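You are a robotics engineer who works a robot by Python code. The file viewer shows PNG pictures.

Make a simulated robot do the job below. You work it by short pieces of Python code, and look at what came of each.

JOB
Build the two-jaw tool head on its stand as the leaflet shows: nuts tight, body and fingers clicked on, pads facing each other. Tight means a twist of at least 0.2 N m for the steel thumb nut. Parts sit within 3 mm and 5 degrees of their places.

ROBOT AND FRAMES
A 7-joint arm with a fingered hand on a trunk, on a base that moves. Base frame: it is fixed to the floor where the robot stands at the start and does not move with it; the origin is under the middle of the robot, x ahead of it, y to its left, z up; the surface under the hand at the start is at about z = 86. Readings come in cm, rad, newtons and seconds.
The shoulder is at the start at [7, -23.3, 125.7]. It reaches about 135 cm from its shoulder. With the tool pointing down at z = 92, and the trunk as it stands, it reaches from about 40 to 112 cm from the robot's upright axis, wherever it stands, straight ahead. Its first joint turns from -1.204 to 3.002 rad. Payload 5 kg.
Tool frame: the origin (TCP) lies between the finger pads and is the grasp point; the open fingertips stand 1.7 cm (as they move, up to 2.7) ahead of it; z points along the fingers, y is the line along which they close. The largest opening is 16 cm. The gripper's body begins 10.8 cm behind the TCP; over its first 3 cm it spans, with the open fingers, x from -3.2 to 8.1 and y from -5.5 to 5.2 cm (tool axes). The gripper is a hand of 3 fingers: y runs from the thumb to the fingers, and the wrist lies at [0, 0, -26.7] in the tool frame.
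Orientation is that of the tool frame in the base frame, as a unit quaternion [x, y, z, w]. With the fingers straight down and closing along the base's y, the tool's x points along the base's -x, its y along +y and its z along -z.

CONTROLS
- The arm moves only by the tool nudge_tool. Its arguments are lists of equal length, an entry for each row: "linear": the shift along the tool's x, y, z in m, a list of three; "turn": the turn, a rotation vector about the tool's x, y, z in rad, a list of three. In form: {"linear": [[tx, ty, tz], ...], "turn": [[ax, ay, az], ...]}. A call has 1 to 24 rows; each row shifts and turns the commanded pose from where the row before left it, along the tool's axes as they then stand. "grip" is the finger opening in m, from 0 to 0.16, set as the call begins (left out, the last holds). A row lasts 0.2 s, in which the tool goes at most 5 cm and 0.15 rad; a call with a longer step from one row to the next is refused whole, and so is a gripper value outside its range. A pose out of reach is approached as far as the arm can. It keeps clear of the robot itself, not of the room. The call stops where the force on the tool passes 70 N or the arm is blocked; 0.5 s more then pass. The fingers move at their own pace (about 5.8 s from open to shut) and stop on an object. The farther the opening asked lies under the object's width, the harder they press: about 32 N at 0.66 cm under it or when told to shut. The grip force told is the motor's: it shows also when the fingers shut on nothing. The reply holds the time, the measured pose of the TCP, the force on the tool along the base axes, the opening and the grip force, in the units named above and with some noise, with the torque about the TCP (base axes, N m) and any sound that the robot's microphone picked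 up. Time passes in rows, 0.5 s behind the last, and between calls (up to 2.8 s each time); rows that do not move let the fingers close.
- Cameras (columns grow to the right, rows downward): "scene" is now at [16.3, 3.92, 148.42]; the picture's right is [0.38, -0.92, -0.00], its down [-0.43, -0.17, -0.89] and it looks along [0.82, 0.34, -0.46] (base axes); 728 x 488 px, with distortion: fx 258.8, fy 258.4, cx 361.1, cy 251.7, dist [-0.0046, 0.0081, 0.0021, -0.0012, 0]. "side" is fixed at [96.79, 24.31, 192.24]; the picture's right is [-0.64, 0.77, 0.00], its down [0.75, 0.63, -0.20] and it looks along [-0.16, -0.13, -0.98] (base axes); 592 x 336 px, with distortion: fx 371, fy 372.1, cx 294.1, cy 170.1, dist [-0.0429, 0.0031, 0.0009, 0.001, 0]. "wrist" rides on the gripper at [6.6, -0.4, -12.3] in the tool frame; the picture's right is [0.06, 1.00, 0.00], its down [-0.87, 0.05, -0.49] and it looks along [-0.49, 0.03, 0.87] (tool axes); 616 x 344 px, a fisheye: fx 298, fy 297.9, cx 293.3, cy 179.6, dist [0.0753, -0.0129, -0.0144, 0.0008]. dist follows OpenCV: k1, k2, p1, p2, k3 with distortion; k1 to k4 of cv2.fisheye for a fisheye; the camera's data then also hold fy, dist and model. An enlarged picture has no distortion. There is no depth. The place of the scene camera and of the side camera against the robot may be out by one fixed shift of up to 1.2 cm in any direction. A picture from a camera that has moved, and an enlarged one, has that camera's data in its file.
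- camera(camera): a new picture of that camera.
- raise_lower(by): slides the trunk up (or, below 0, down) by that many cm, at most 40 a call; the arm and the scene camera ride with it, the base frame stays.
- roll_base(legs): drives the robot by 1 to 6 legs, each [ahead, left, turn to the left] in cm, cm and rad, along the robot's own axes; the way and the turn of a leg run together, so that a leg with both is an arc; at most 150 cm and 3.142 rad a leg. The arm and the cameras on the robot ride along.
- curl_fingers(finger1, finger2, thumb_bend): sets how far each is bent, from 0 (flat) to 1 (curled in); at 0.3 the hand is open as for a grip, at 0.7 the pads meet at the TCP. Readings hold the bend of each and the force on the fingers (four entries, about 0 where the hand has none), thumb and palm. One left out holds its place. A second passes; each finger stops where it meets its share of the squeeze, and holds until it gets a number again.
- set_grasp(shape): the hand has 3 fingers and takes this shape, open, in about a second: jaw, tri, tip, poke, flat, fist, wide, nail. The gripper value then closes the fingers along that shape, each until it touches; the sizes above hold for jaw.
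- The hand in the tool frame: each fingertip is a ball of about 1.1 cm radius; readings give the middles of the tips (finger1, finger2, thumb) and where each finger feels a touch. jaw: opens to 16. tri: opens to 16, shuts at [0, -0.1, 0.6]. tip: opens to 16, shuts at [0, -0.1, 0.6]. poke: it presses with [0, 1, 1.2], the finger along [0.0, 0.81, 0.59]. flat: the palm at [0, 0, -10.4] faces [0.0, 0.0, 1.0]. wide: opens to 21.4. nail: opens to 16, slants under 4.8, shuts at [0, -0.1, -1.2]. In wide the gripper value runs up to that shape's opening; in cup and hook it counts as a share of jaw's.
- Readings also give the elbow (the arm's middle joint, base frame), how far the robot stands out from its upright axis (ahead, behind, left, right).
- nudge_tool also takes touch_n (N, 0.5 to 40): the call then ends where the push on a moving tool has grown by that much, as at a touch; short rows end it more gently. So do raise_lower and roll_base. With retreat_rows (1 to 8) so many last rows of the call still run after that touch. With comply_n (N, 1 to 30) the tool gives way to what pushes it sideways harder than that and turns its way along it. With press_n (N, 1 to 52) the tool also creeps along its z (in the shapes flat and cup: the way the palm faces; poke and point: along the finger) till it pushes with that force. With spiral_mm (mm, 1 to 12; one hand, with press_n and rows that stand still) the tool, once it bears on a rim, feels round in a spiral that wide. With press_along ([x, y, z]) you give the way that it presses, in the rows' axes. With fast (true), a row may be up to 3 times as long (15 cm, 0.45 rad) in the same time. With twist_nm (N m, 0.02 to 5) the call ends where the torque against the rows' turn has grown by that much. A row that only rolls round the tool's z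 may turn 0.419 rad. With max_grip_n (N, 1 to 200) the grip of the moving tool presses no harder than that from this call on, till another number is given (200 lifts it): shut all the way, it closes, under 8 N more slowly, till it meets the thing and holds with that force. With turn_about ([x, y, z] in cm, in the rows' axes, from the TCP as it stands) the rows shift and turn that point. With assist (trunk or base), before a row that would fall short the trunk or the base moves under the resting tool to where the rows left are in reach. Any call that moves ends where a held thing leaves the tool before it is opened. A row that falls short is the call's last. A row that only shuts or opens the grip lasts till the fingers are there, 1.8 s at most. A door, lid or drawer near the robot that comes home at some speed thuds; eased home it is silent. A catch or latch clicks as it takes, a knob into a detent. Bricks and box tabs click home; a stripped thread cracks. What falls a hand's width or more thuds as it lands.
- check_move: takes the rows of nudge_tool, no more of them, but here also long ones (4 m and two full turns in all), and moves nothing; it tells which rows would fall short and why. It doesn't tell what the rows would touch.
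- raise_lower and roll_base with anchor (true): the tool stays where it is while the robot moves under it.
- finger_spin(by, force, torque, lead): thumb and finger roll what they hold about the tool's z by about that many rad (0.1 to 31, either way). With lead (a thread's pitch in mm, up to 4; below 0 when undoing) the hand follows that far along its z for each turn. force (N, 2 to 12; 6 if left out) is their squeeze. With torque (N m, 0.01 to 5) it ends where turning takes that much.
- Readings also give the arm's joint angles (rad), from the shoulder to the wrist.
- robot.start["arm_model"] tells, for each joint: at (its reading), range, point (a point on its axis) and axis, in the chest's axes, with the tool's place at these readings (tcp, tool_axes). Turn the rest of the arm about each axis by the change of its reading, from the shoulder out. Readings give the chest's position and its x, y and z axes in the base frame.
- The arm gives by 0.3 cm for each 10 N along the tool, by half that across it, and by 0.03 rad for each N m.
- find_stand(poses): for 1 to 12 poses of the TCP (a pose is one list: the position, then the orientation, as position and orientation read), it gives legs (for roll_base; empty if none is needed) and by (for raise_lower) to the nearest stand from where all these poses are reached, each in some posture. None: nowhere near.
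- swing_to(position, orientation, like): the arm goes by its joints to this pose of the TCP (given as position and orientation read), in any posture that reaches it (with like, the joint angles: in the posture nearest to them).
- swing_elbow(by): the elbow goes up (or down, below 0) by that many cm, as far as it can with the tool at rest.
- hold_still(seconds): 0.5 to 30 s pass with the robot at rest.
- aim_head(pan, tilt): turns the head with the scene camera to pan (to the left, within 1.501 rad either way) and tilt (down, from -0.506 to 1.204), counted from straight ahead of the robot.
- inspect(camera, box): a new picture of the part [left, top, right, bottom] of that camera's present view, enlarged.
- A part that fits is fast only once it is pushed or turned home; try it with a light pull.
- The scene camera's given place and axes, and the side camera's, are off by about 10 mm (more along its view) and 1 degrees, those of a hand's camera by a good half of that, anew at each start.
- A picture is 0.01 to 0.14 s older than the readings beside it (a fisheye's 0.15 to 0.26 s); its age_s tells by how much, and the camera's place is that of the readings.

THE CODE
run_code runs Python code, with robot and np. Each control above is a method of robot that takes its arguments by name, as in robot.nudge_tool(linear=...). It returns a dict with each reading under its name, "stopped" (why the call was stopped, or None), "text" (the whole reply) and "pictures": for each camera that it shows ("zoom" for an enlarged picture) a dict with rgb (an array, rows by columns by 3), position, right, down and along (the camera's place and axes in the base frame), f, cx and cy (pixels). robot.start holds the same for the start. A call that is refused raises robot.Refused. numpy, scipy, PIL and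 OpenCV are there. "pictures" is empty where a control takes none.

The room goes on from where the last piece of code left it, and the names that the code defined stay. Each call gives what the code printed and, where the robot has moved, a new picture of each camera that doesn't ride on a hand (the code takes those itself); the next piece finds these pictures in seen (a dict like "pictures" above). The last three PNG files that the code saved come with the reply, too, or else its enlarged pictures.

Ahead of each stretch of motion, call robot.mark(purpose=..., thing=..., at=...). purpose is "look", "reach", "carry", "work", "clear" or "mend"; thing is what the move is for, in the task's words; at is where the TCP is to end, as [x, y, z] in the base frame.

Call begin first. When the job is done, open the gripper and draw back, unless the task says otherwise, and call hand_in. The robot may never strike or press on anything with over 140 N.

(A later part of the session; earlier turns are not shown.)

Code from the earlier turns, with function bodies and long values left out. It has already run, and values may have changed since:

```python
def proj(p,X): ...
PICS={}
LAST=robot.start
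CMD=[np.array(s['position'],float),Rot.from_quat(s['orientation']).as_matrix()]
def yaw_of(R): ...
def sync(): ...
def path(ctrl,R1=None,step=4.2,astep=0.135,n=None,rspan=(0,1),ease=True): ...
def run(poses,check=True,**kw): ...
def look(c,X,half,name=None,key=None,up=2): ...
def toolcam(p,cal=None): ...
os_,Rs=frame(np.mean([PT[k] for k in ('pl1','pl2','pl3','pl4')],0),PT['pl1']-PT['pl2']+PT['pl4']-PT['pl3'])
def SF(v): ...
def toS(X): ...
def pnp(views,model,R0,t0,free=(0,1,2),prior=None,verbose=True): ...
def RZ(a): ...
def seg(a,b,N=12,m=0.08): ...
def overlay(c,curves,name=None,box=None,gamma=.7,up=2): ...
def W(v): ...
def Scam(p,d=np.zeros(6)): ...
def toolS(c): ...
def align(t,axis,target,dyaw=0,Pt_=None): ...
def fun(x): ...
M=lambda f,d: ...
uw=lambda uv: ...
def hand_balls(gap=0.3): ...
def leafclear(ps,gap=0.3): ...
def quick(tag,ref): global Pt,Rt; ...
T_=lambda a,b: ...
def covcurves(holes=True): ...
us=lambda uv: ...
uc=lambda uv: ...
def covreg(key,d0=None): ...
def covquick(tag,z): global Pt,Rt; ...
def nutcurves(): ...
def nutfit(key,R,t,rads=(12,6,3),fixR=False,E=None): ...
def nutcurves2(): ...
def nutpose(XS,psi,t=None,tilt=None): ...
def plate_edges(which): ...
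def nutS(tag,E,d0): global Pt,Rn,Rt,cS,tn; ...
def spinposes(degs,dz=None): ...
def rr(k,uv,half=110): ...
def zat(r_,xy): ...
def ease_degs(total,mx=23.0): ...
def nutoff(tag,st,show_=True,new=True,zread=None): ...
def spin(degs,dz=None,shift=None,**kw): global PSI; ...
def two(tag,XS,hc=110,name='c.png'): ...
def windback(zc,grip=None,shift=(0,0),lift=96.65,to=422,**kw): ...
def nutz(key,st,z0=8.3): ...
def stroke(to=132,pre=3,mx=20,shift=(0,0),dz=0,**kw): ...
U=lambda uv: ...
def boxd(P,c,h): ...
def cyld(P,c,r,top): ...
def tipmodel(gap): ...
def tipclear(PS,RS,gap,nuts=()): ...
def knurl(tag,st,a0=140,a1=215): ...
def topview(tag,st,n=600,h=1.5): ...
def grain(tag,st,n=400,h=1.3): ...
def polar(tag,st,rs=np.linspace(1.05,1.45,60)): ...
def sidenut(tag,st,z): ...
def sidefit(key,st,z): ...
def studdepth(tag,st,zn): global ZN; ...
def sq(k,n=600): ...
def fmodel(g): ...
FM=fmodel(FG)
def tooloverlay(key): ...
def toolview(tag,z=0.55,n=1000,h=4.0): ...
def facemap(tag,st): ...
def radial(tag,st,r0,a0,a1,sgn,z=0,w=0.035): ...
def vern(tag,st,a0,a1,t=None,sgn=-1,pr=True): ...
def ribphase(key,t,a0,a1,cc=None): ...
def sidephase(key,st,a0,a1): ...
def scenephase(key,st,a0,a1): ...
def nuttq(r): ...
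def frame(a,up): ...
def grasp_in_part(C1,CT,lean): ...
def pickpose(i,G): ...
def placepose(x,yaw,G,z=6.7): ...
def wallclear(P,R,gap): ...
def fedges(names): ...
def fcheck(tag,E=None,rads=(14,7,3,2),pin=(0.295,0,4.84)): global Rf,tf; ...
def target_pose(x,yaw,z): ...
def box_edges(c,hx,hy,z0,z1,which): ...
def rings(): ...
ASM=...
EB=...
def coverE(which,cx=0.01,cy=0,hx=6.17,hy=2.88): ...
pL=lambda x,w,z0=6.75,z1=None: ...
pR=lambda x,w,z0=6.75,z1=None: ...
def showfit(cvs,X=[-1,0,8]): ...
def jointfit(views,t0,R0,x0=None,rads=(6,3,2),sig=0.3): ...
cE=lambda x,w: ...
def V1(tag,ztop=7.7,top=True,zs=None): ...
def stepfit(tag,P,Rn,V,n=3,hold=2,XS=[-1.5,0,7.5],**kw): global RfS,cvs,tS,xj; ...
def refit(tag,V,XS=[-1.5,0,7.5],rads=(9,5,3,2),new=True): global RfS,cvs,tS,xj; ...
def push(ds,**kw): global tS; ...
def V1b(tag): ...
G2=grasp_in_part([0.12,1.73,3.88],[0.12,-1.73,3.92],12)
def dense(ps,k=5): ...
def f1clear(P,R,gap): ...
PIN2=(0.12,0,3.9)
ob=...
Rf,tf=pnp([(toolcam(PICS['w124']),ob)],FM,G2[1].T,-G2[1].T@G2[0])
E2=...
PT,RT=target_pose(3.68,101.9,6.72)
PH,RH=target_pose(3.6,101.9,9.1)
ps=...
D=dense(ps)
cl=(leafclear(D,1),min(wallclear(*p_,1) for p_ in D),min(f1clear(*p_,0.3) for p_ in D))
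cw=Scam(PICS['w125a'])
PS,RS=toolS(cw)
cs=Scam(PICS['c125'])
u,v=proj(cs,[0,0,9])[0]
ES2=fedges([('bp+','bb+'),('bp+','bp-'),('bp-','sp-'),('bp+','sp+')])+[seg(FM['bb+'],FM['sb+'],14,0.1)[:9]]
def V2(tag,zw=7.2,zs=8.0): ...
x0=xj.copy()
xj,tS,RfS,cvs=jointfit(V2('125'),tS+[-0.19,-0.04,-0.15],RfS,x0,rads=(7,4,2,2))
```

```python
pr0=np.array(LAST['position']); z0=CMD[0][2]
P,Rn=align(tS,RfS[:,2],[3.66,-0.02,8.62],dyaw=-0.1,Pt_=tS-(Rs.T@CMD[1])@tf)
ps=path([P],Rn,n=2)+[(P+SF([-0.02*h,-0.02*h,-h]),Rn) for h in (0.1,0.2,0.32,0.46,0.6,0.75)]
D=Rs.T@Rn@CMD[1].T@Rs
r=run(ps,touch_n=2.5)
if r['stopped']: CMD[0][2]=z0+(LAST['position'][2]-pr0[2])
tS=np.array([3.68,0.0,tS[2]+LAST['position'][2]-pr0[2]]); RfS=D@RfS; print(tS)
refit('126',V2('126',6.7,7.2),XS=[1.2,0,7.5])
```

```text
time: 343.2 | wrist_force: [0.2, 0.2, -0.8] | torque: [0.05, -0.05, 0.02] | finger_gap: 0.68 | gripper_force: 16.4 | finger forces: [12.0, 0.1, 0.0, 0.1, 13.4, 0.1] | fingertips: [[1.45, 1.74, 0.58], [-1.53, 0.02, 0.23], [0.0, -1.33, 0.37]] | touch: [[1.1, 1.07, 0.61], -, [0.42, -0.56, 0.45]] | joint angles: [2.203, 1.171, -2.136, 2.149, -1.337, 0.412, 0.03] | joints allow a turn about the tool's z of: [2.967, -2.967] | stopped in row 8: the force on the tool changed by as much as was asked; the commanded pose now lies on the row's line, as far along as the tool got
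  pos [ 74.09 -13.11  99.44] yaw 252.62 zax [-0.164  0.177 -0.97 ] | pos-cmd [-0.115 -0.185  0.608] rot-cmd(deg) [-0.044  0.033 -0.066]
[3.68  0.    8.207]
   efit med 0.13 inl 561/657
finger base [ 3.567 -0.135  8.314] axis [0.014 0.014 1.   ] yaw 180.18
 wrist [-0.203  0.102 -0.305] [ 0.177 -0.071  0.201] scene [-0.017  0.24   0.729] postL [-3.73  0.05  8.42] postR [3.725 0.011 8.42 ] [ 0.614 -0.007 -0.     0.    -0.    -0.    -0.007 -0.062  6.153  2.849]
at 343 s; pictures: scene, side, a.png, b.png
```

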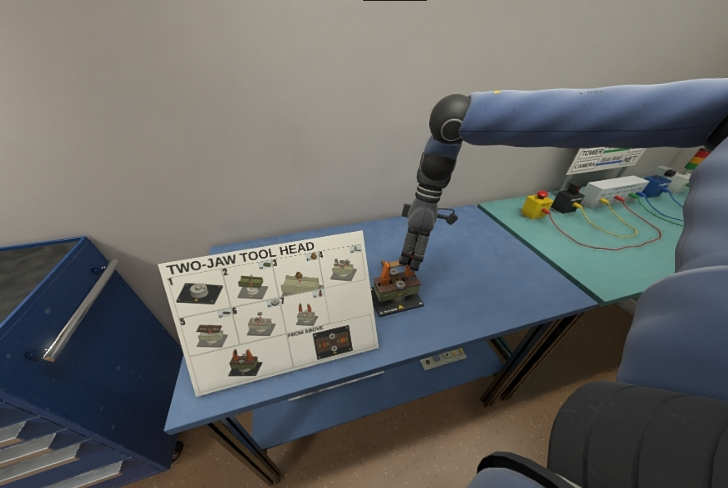

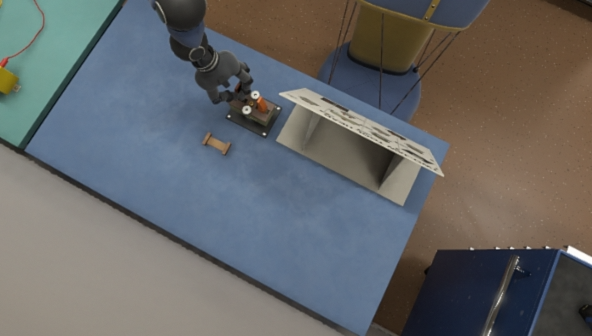

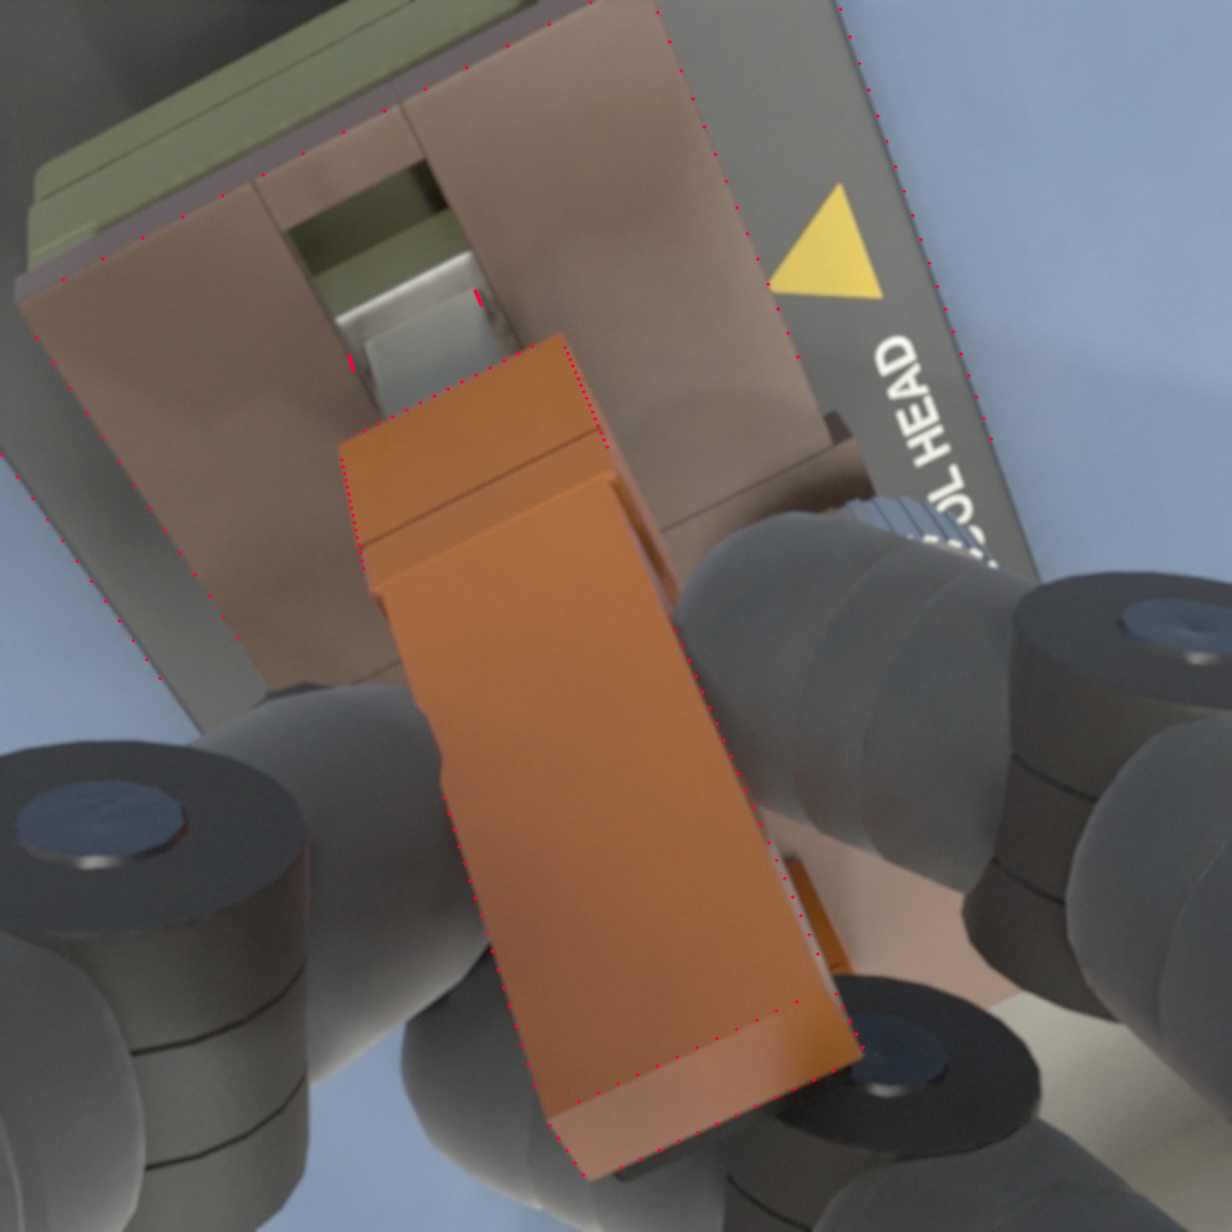

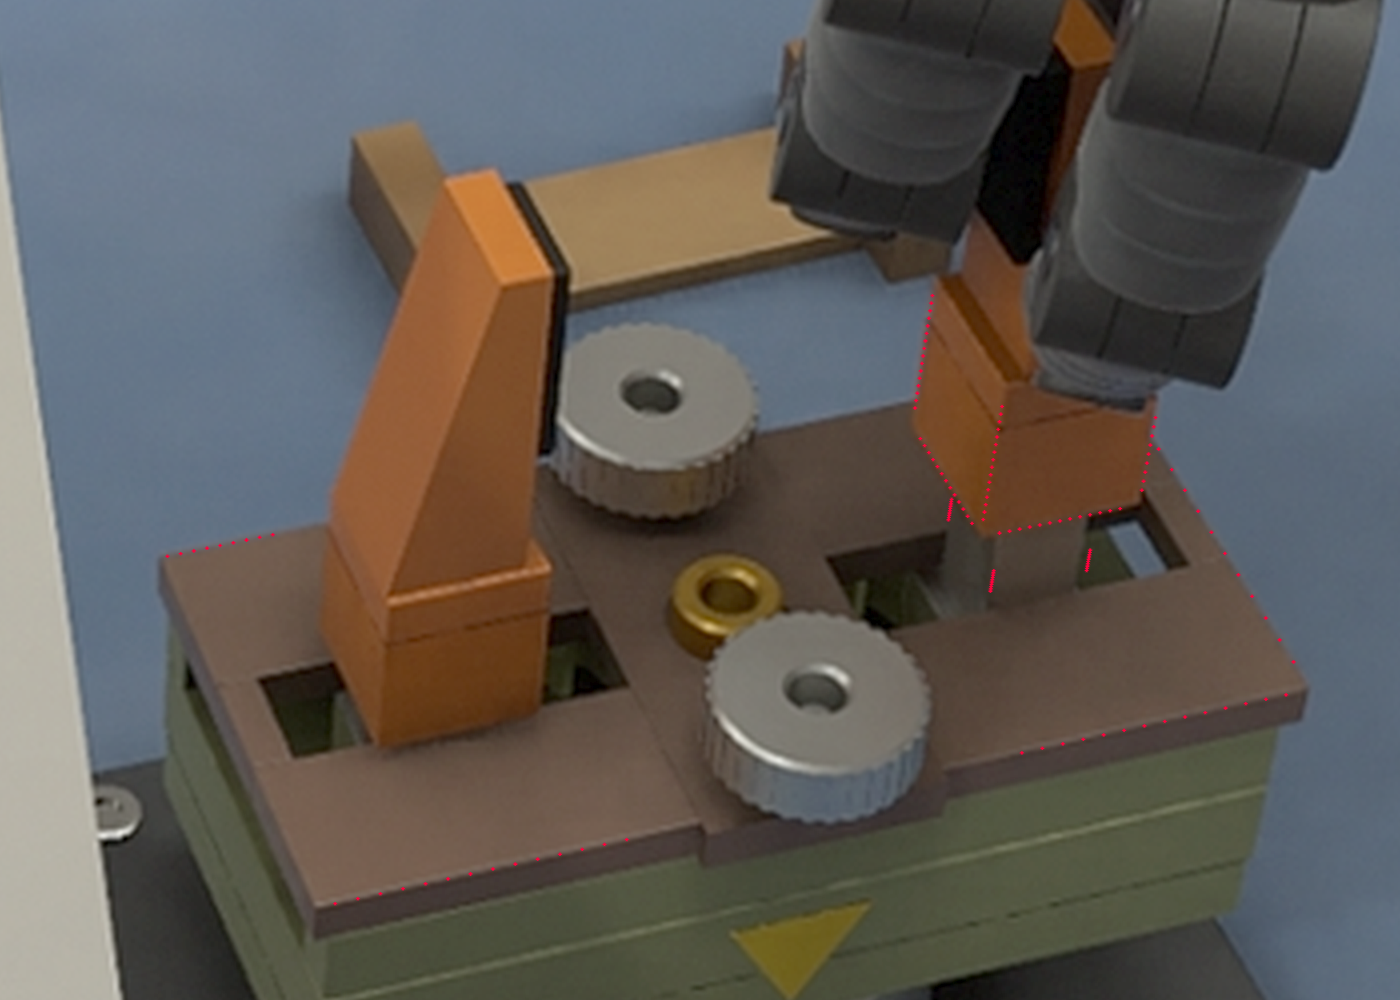

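```python
xj[18:22]=[3.66,-0.02,8.42,0.565]
refit('126',V2('126',7.4,7.6),rads=(2,2,1.5),new=False)
print('offset',tS[:2]-xj[18:20])
```

```text
efit med 0.14 inl 595/657
finger base [ 3.606 -0.12   8.311] axis [0.009 0.017 1.   ] yaw 180.27
 wrist [-0.182  0.147 -0.282] [ 0.076 -0.145  0.204] scene [0.006 0.224 0.727] postL [-3.73  0.05  8.42] postR [ 3.701 -0.029  8.42 ] [ 0.554 -0.007  0.    -0.    -0.     0.     0.012 -0.048  6.172  2.85 ]
offset [-0.096 -0.091]
at 343 s; pictures: a.png, b.png
```

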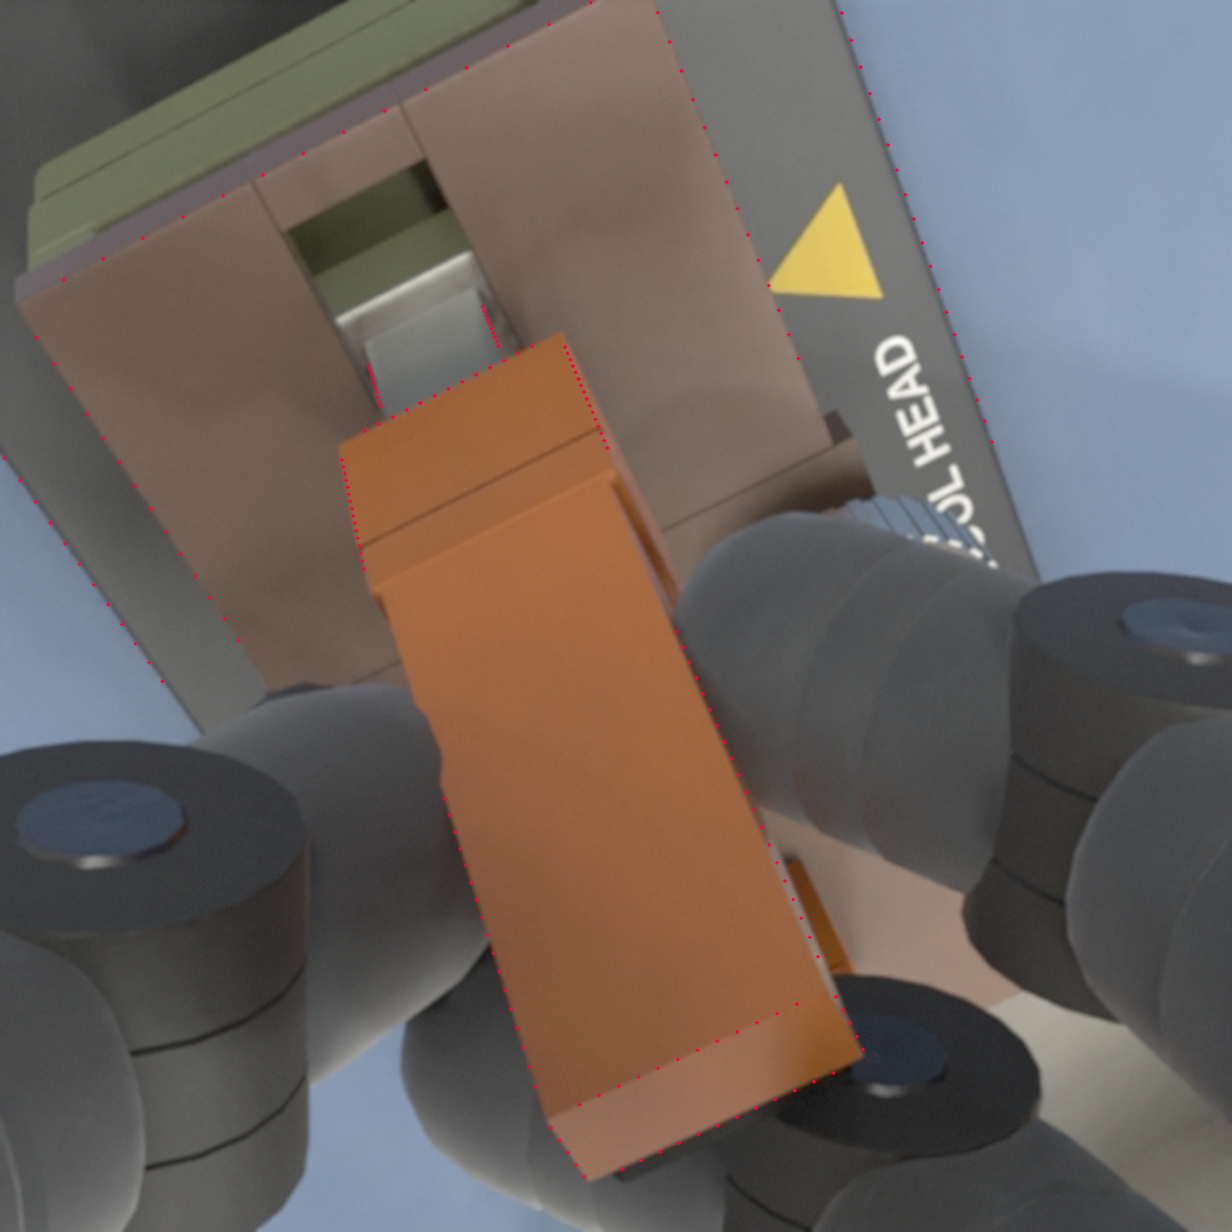

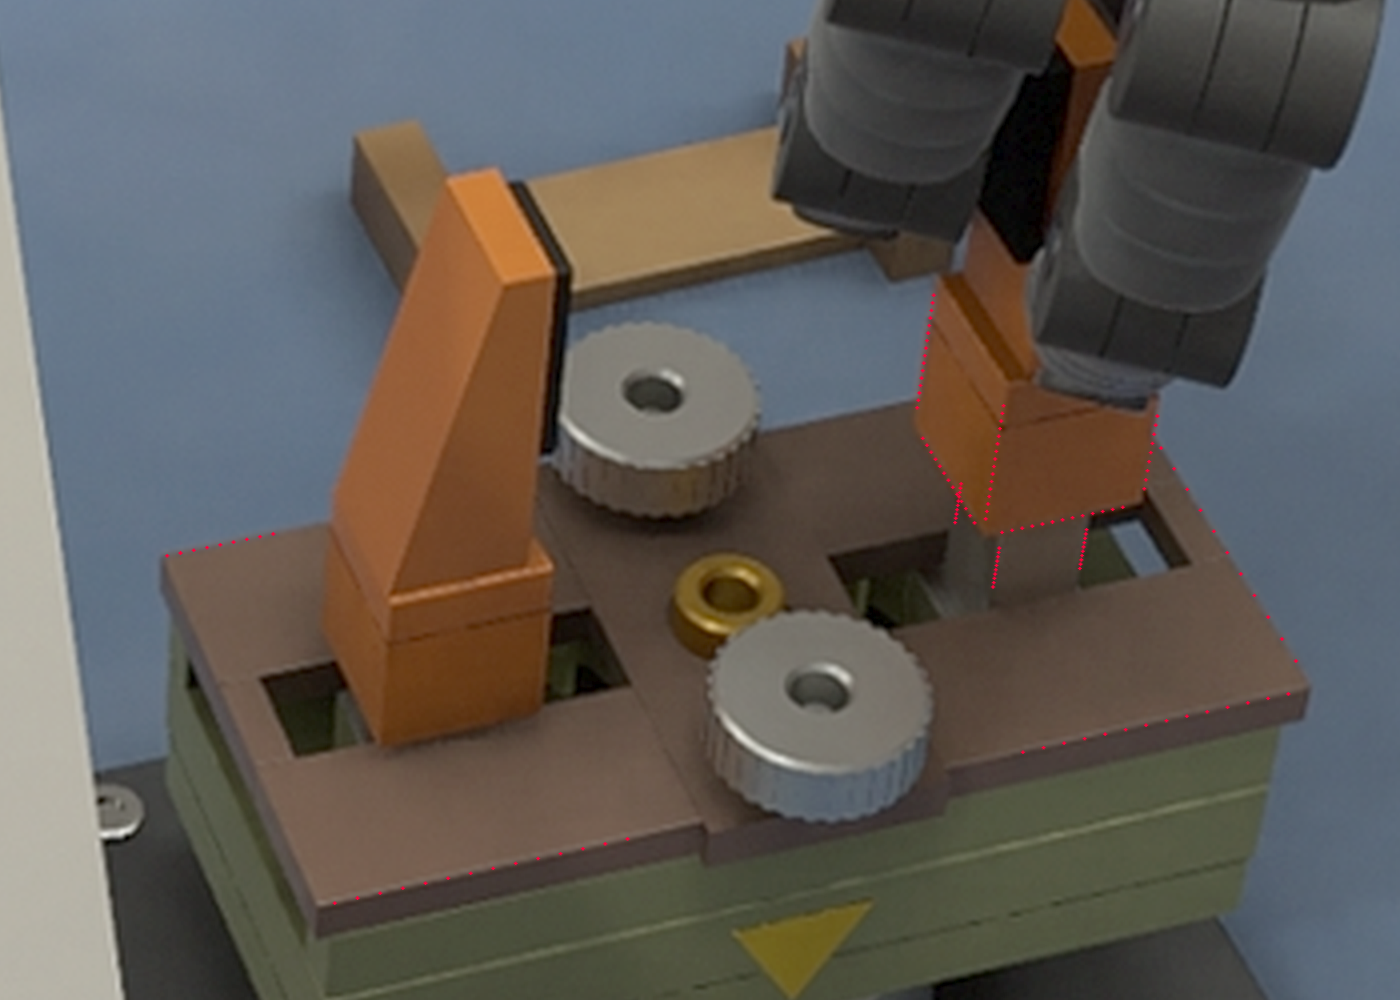

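```python
r=push([(0.05,0.06,0.03),(0.08,0.1,0.02),(0.08,0.1,-0.05),(0.08,0.1,-0.15),(0.07,0.09,-0.28),(0.06,0.08,-0.42),(0.06,0.08,-0.55)],touch_n=2.5)
tS[:2]=[3.68,-0.03]
refit('127',V2('127',6.8,7.1),XS=[1.2,0,7.5])
```

```text
time: 344.9 | wrist_force: [0.6, -0.1, -0.8] | torque: [-0.03, -0.02, -0.02] | finger_gap: 0.68 | gripper_force: 15.9 | finger forces: [12.1, 0.1, 0.0, 0.0, 13.2, 0.0] | fingertips: [[1.45, 1.74, 0.58], [-1.53, 0.02, 0.23], [0.0, -1.33, 0.37]] | touch: [[1.04, 1.11, 0.51], -, [0.42, -0.65, 0.5]] | joint angles: [2.192, 1.169, -2.136, 2.147, -1.332, 0.405, 0.03] | joints allow a turn about the tool's z of: [2.967, -2.967]
  pos [ 74.24 -12.97  98.91] yaw 252.63 zax [-0.166  0.176 -0.97 ] | pos-cmd [-0.055 -0.003  0.306] rot-cmd(deg) [-0.112  0.124 -0.053]
force S [ 0.222  0.566 -0.8  ] base est [ 3.606 -0.12   7.781]
   efit med 0.14 inl 574/657
finger base [ 3.672 -0.094  7.83 ] axis [-0.019  0.032  0.999] yaw 180.88
 wrist [-0.052  0.056  0.018] [-0.022 -0.092  0.254] scene [-0.002  0.213  0.666] postL [-3.73  0.05  8.42] postR [ 3.683 -0.046  8.42 ] [ 0.55  -0.008  0.     0.     0.    -0.     0.024 -0.044  6.184  2.852]
at 345 s; pictures: scene, side, a.png, b.png
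```

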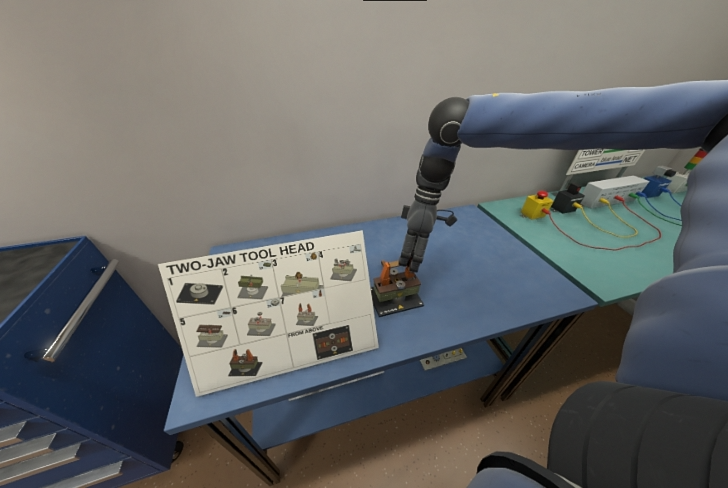

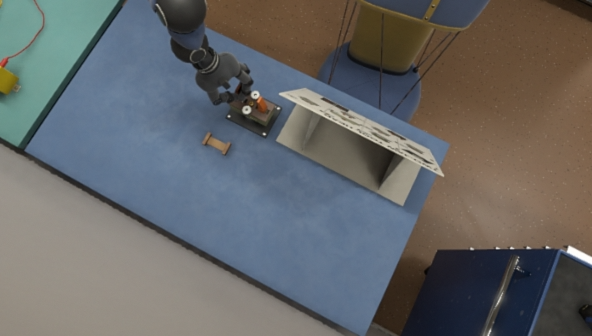

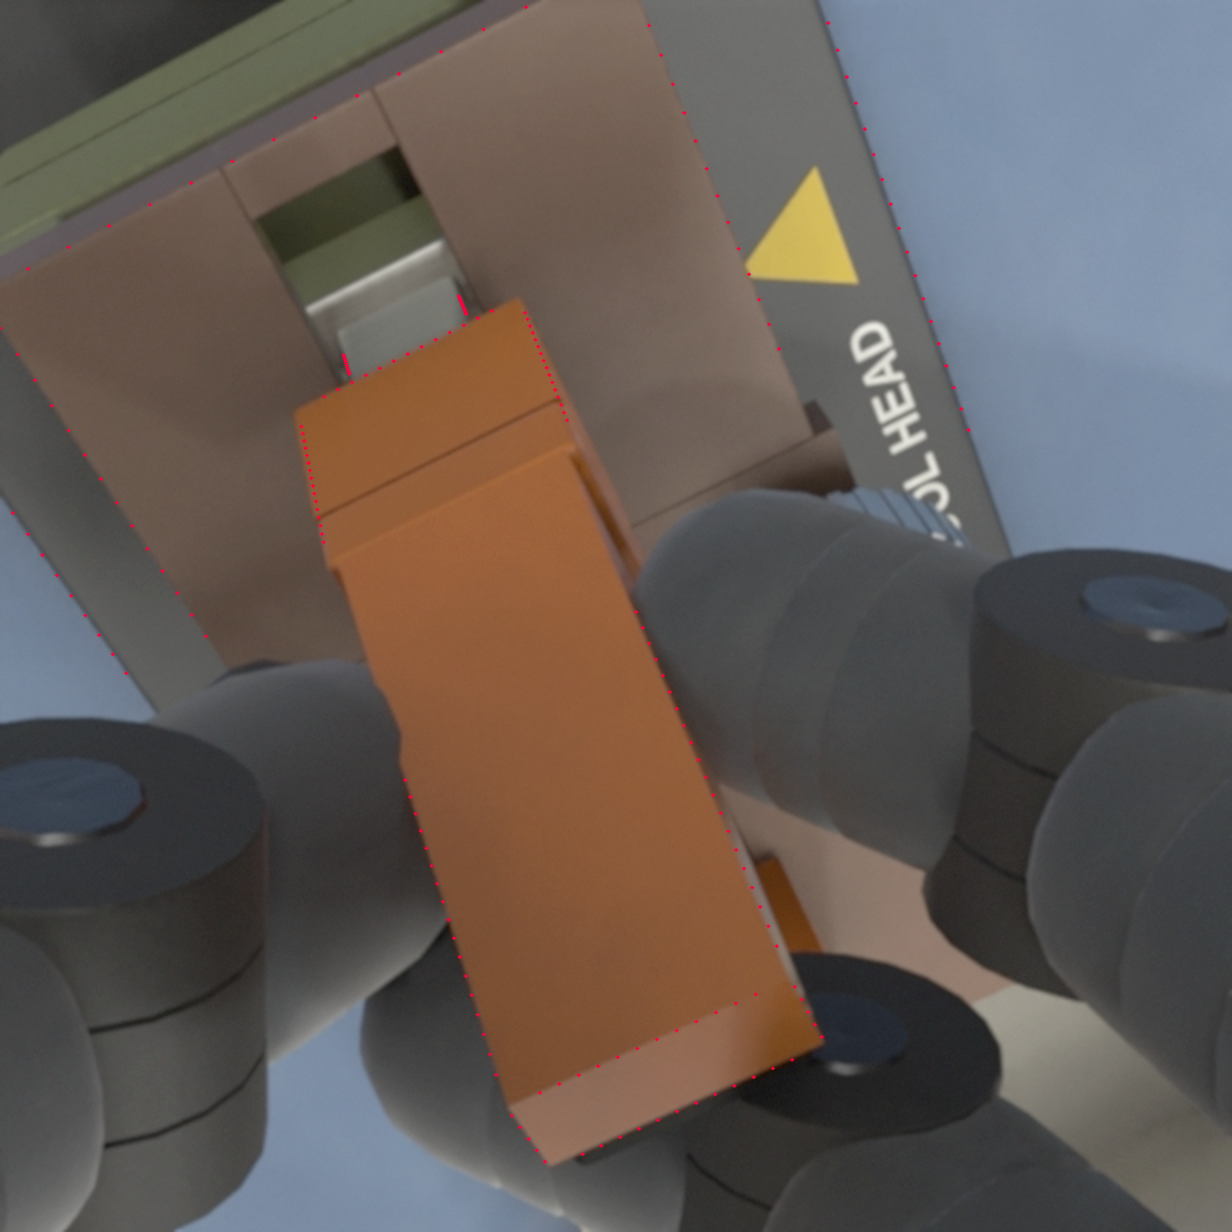

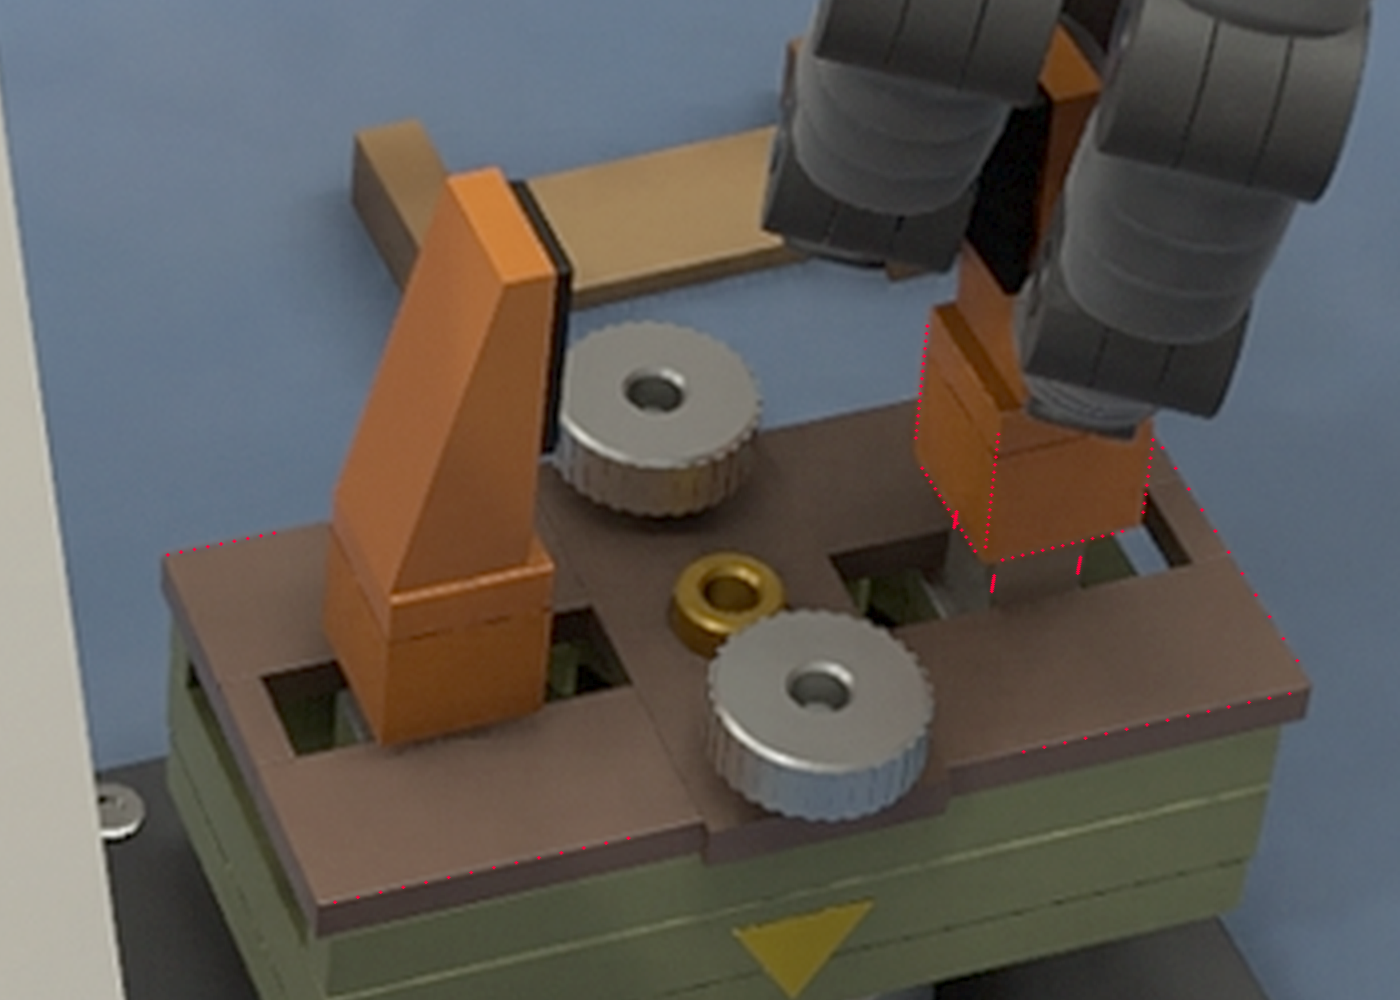

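```python
robot.mark(purpose='work',thing='second orange finger',at=(np.array(LAST['position'])+SF([0.07,-0.05,-1.12])).tolist())
r=push([(0.03,-0.02,-0.15),(0.05,-0.03,-0.35),(0.06,-0.04,-0.55),(0.07,-0.05,-0.72),(0.07,-0.05,-0.88),(0.07,-0.05,-1.02),(0.07,-0.05,-1.16),(0.07,-0.05,-1.28),(0.07,-0.05,-1.38)],touch_n=7)
tS[2]=max(tS[2],6.75); tS[:2]=[3.68,-0.04]; RfS=RZ(180)
refit('128',V2('128',0,0),XS=[1.8,0,7.5],rads=(12,6,3,2))
```

```text
time: 347.3 | wrist_force: [-1.0, 0.1, 3.0] | torque: [0.01, -0.04, 0.04] | finger_gap: 0.7 | gripper_force: 16.1 | finger forces: [12.9, 0.0, 0.1, 0.1, 13.3, 0.0] | fingertips: [[1.45, 1.74, 0.58], [-1.53, 0.02, 0.23], [0.0, -1.33, 0.37]] | touch: [[1.09, 1.13, 0.5], -, [0.37, -0.6, 0.48]] | joint angles: [2.175, 1.176, -2.138, 2.147, -1.323, 0.387, 0.024] | joints allow a turn about the tool's z of: [2.967, -2.967] | heard: snap | stopped in row 9: the force on the tool changed by as much as was asked; the commanded pose now lies on the row's line, as far along as the tool got
  pos [ 74.19 -13.14  97.89] yaw 252.62 zax [-0.164  0.177 -0.97 ] | pos-cmd [-0.071 -0.094  0.666] rot-cmd(deg) [-0.044  0.033 -0.066]
force S [-0.305 -0.958  3.   ] base est [ 3.672 -0.094  6.81 ]
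   efit med 0.17 inl 477/607
finger base [ 3.854 -0.116  6.782] axis [-0.021  0.012  1.   ] yaw 180.63
 wrist [-0.218  0.133 -0.298] [ 0.059 -0.135  0.31 ] scene [0.231 0.22  1.089] postL [-3.73  0.05  8.42] postR [3.69 0.02 8.42] [ 0.575 -0.005 -0.     0.     0.    -0.     0.004 -0.046  6.164  2.857]
at 347 s; pictures: scene, side, a.png, b.png
```

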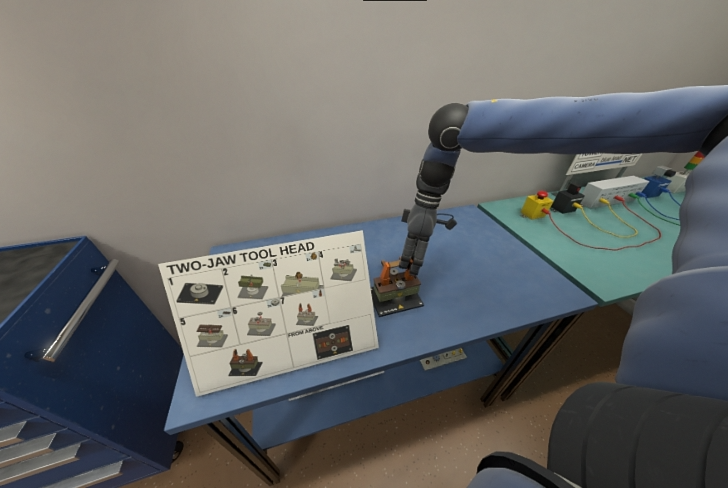

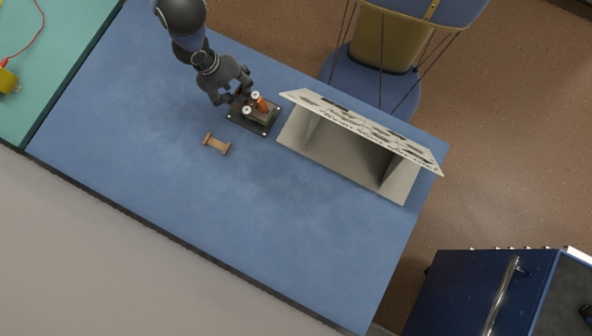

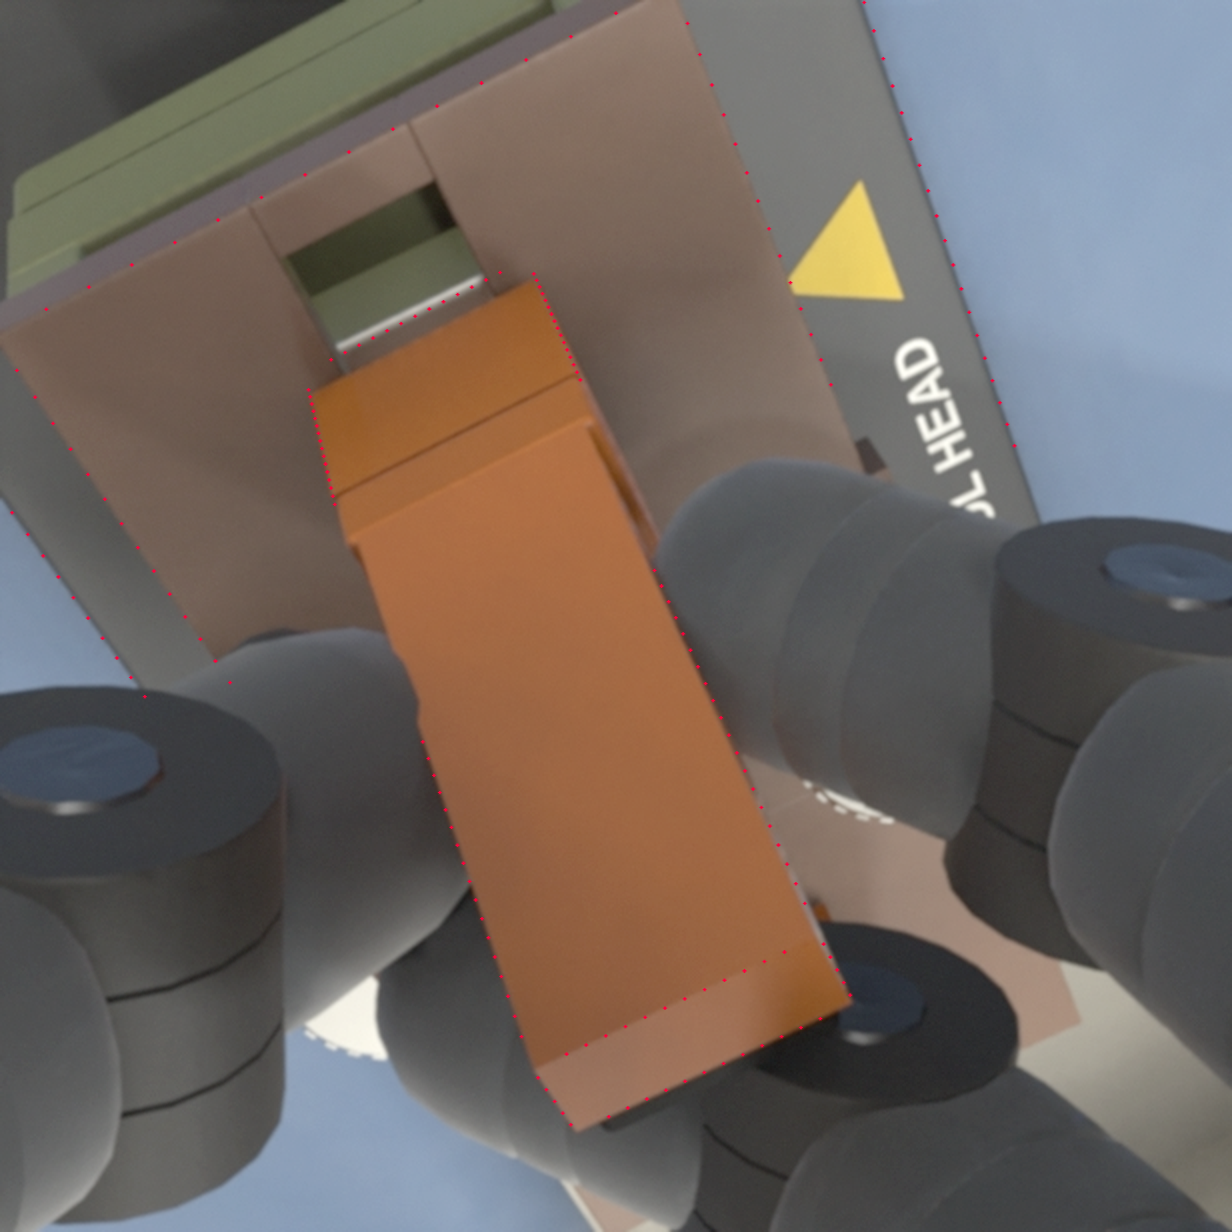

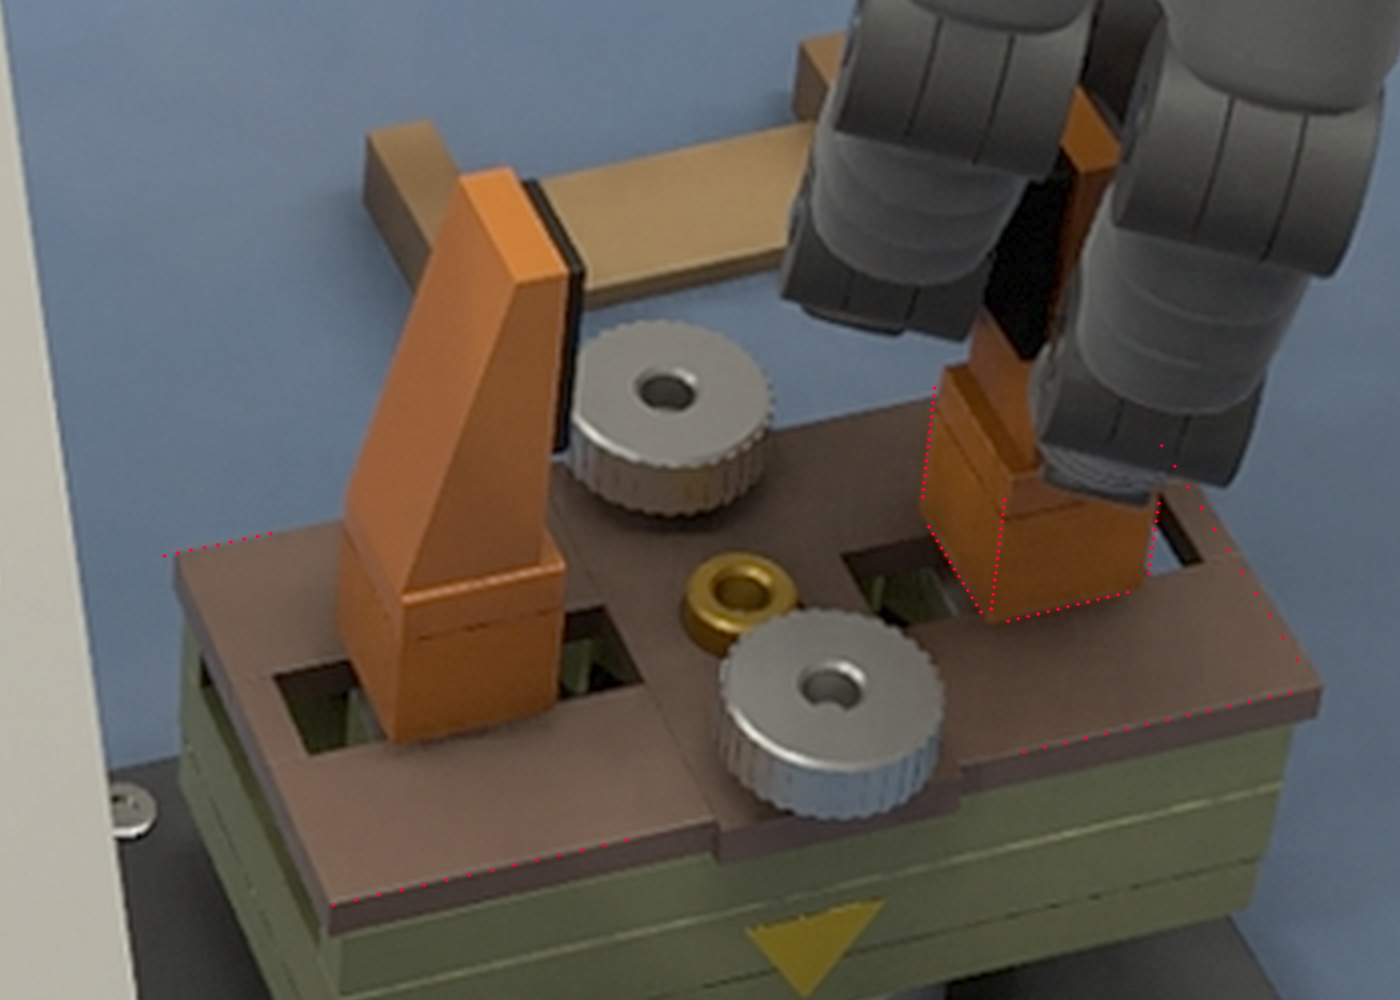

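```python
r=push([(0,0,h) for h in (0.07,0.13,0.18,0.22,0.22,0.22,0.22)],touch_n=7)
def V2(tag,zw=0,zs=0):
    return [('w'+tag+'a',lambda x:cE(x,['R','FR'])+[cE(x,['BR'])[0][3:],seg([-4,-5.43,0],[3.5,-5.43,0],20),seg([-0.5,5.43,0],[3.5,5.43,0],14)],[]),('w'+tag,lambda x:[],E2),
            ('c'+tag,lambda x:rings()+cE(x,['FL','FR','L'])+[cE(x,['R'])[0][:9],cE(x,['BL2'])[0][:9]],ES2)]
tS=np.array([3.66,-0.05,6.76]); RfS=RZ(180); xj[12:15]=[0,0.2,0.7]
refit('129',V2('129'),XS=[1.8,0,7.5],rads=(5,3,2,2))
```

```text
time: 348.9 | wrist_force: [0.9, -0.4, -2.9] | mean force: [0.75, -0.01, -3.09] | torque: [0.0, -0.11, -0.01] | finger_gap: 0.64 | gripper_force: 16.1 | finger forces: [11.4, 0.1, 0.0, 0.0, 12.8, 0.0] | fingertips: [[1.45, 1.74, 0.58], [-1.53, 0.02, 0.23], [0.0, -1.33, 0.37]] | touch: [[1.02, 1.03, 0.53], -, [0.37, -0.7, 0.5]] | joint angles: [2.175, 1.176, -2.135, 2.15, -1.323, 0.387, 0.028] | joints allow a turn about the tool's z of: [2.967, -2.967]
  pos [ 74.12 -13.08  98.  ] yaw 252.63 zax [-0.163  0.176 -0.971] | pos-cmd [-0.141 -0.034  0.196] rot-cmd(deg) [-0.135 -0.035 -0.065]
force S [ 0.165  0.732 -3.09 ] base est [ 3.854 -0.116  6.892]
   efit med 0.14 inl 459/680
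finger base [ 3.69  -0.139  6.792] axis [0.    0.006 1.   ] yaw 180.93
 wrist [ 0.022  0.138 -0.141] [-0.102  0.21   0.468] scene [-0.138  0.172 -0.19 ] postL [-3.73  0.05  8.42] postR [3.69 0.02 8.42] [ 0.575 -0.006 -0.     0.     0.    -0.    -0.075 -0.108  6.269  2.902]
at 349 s; pictures: scene, side, a.png, b.png
```

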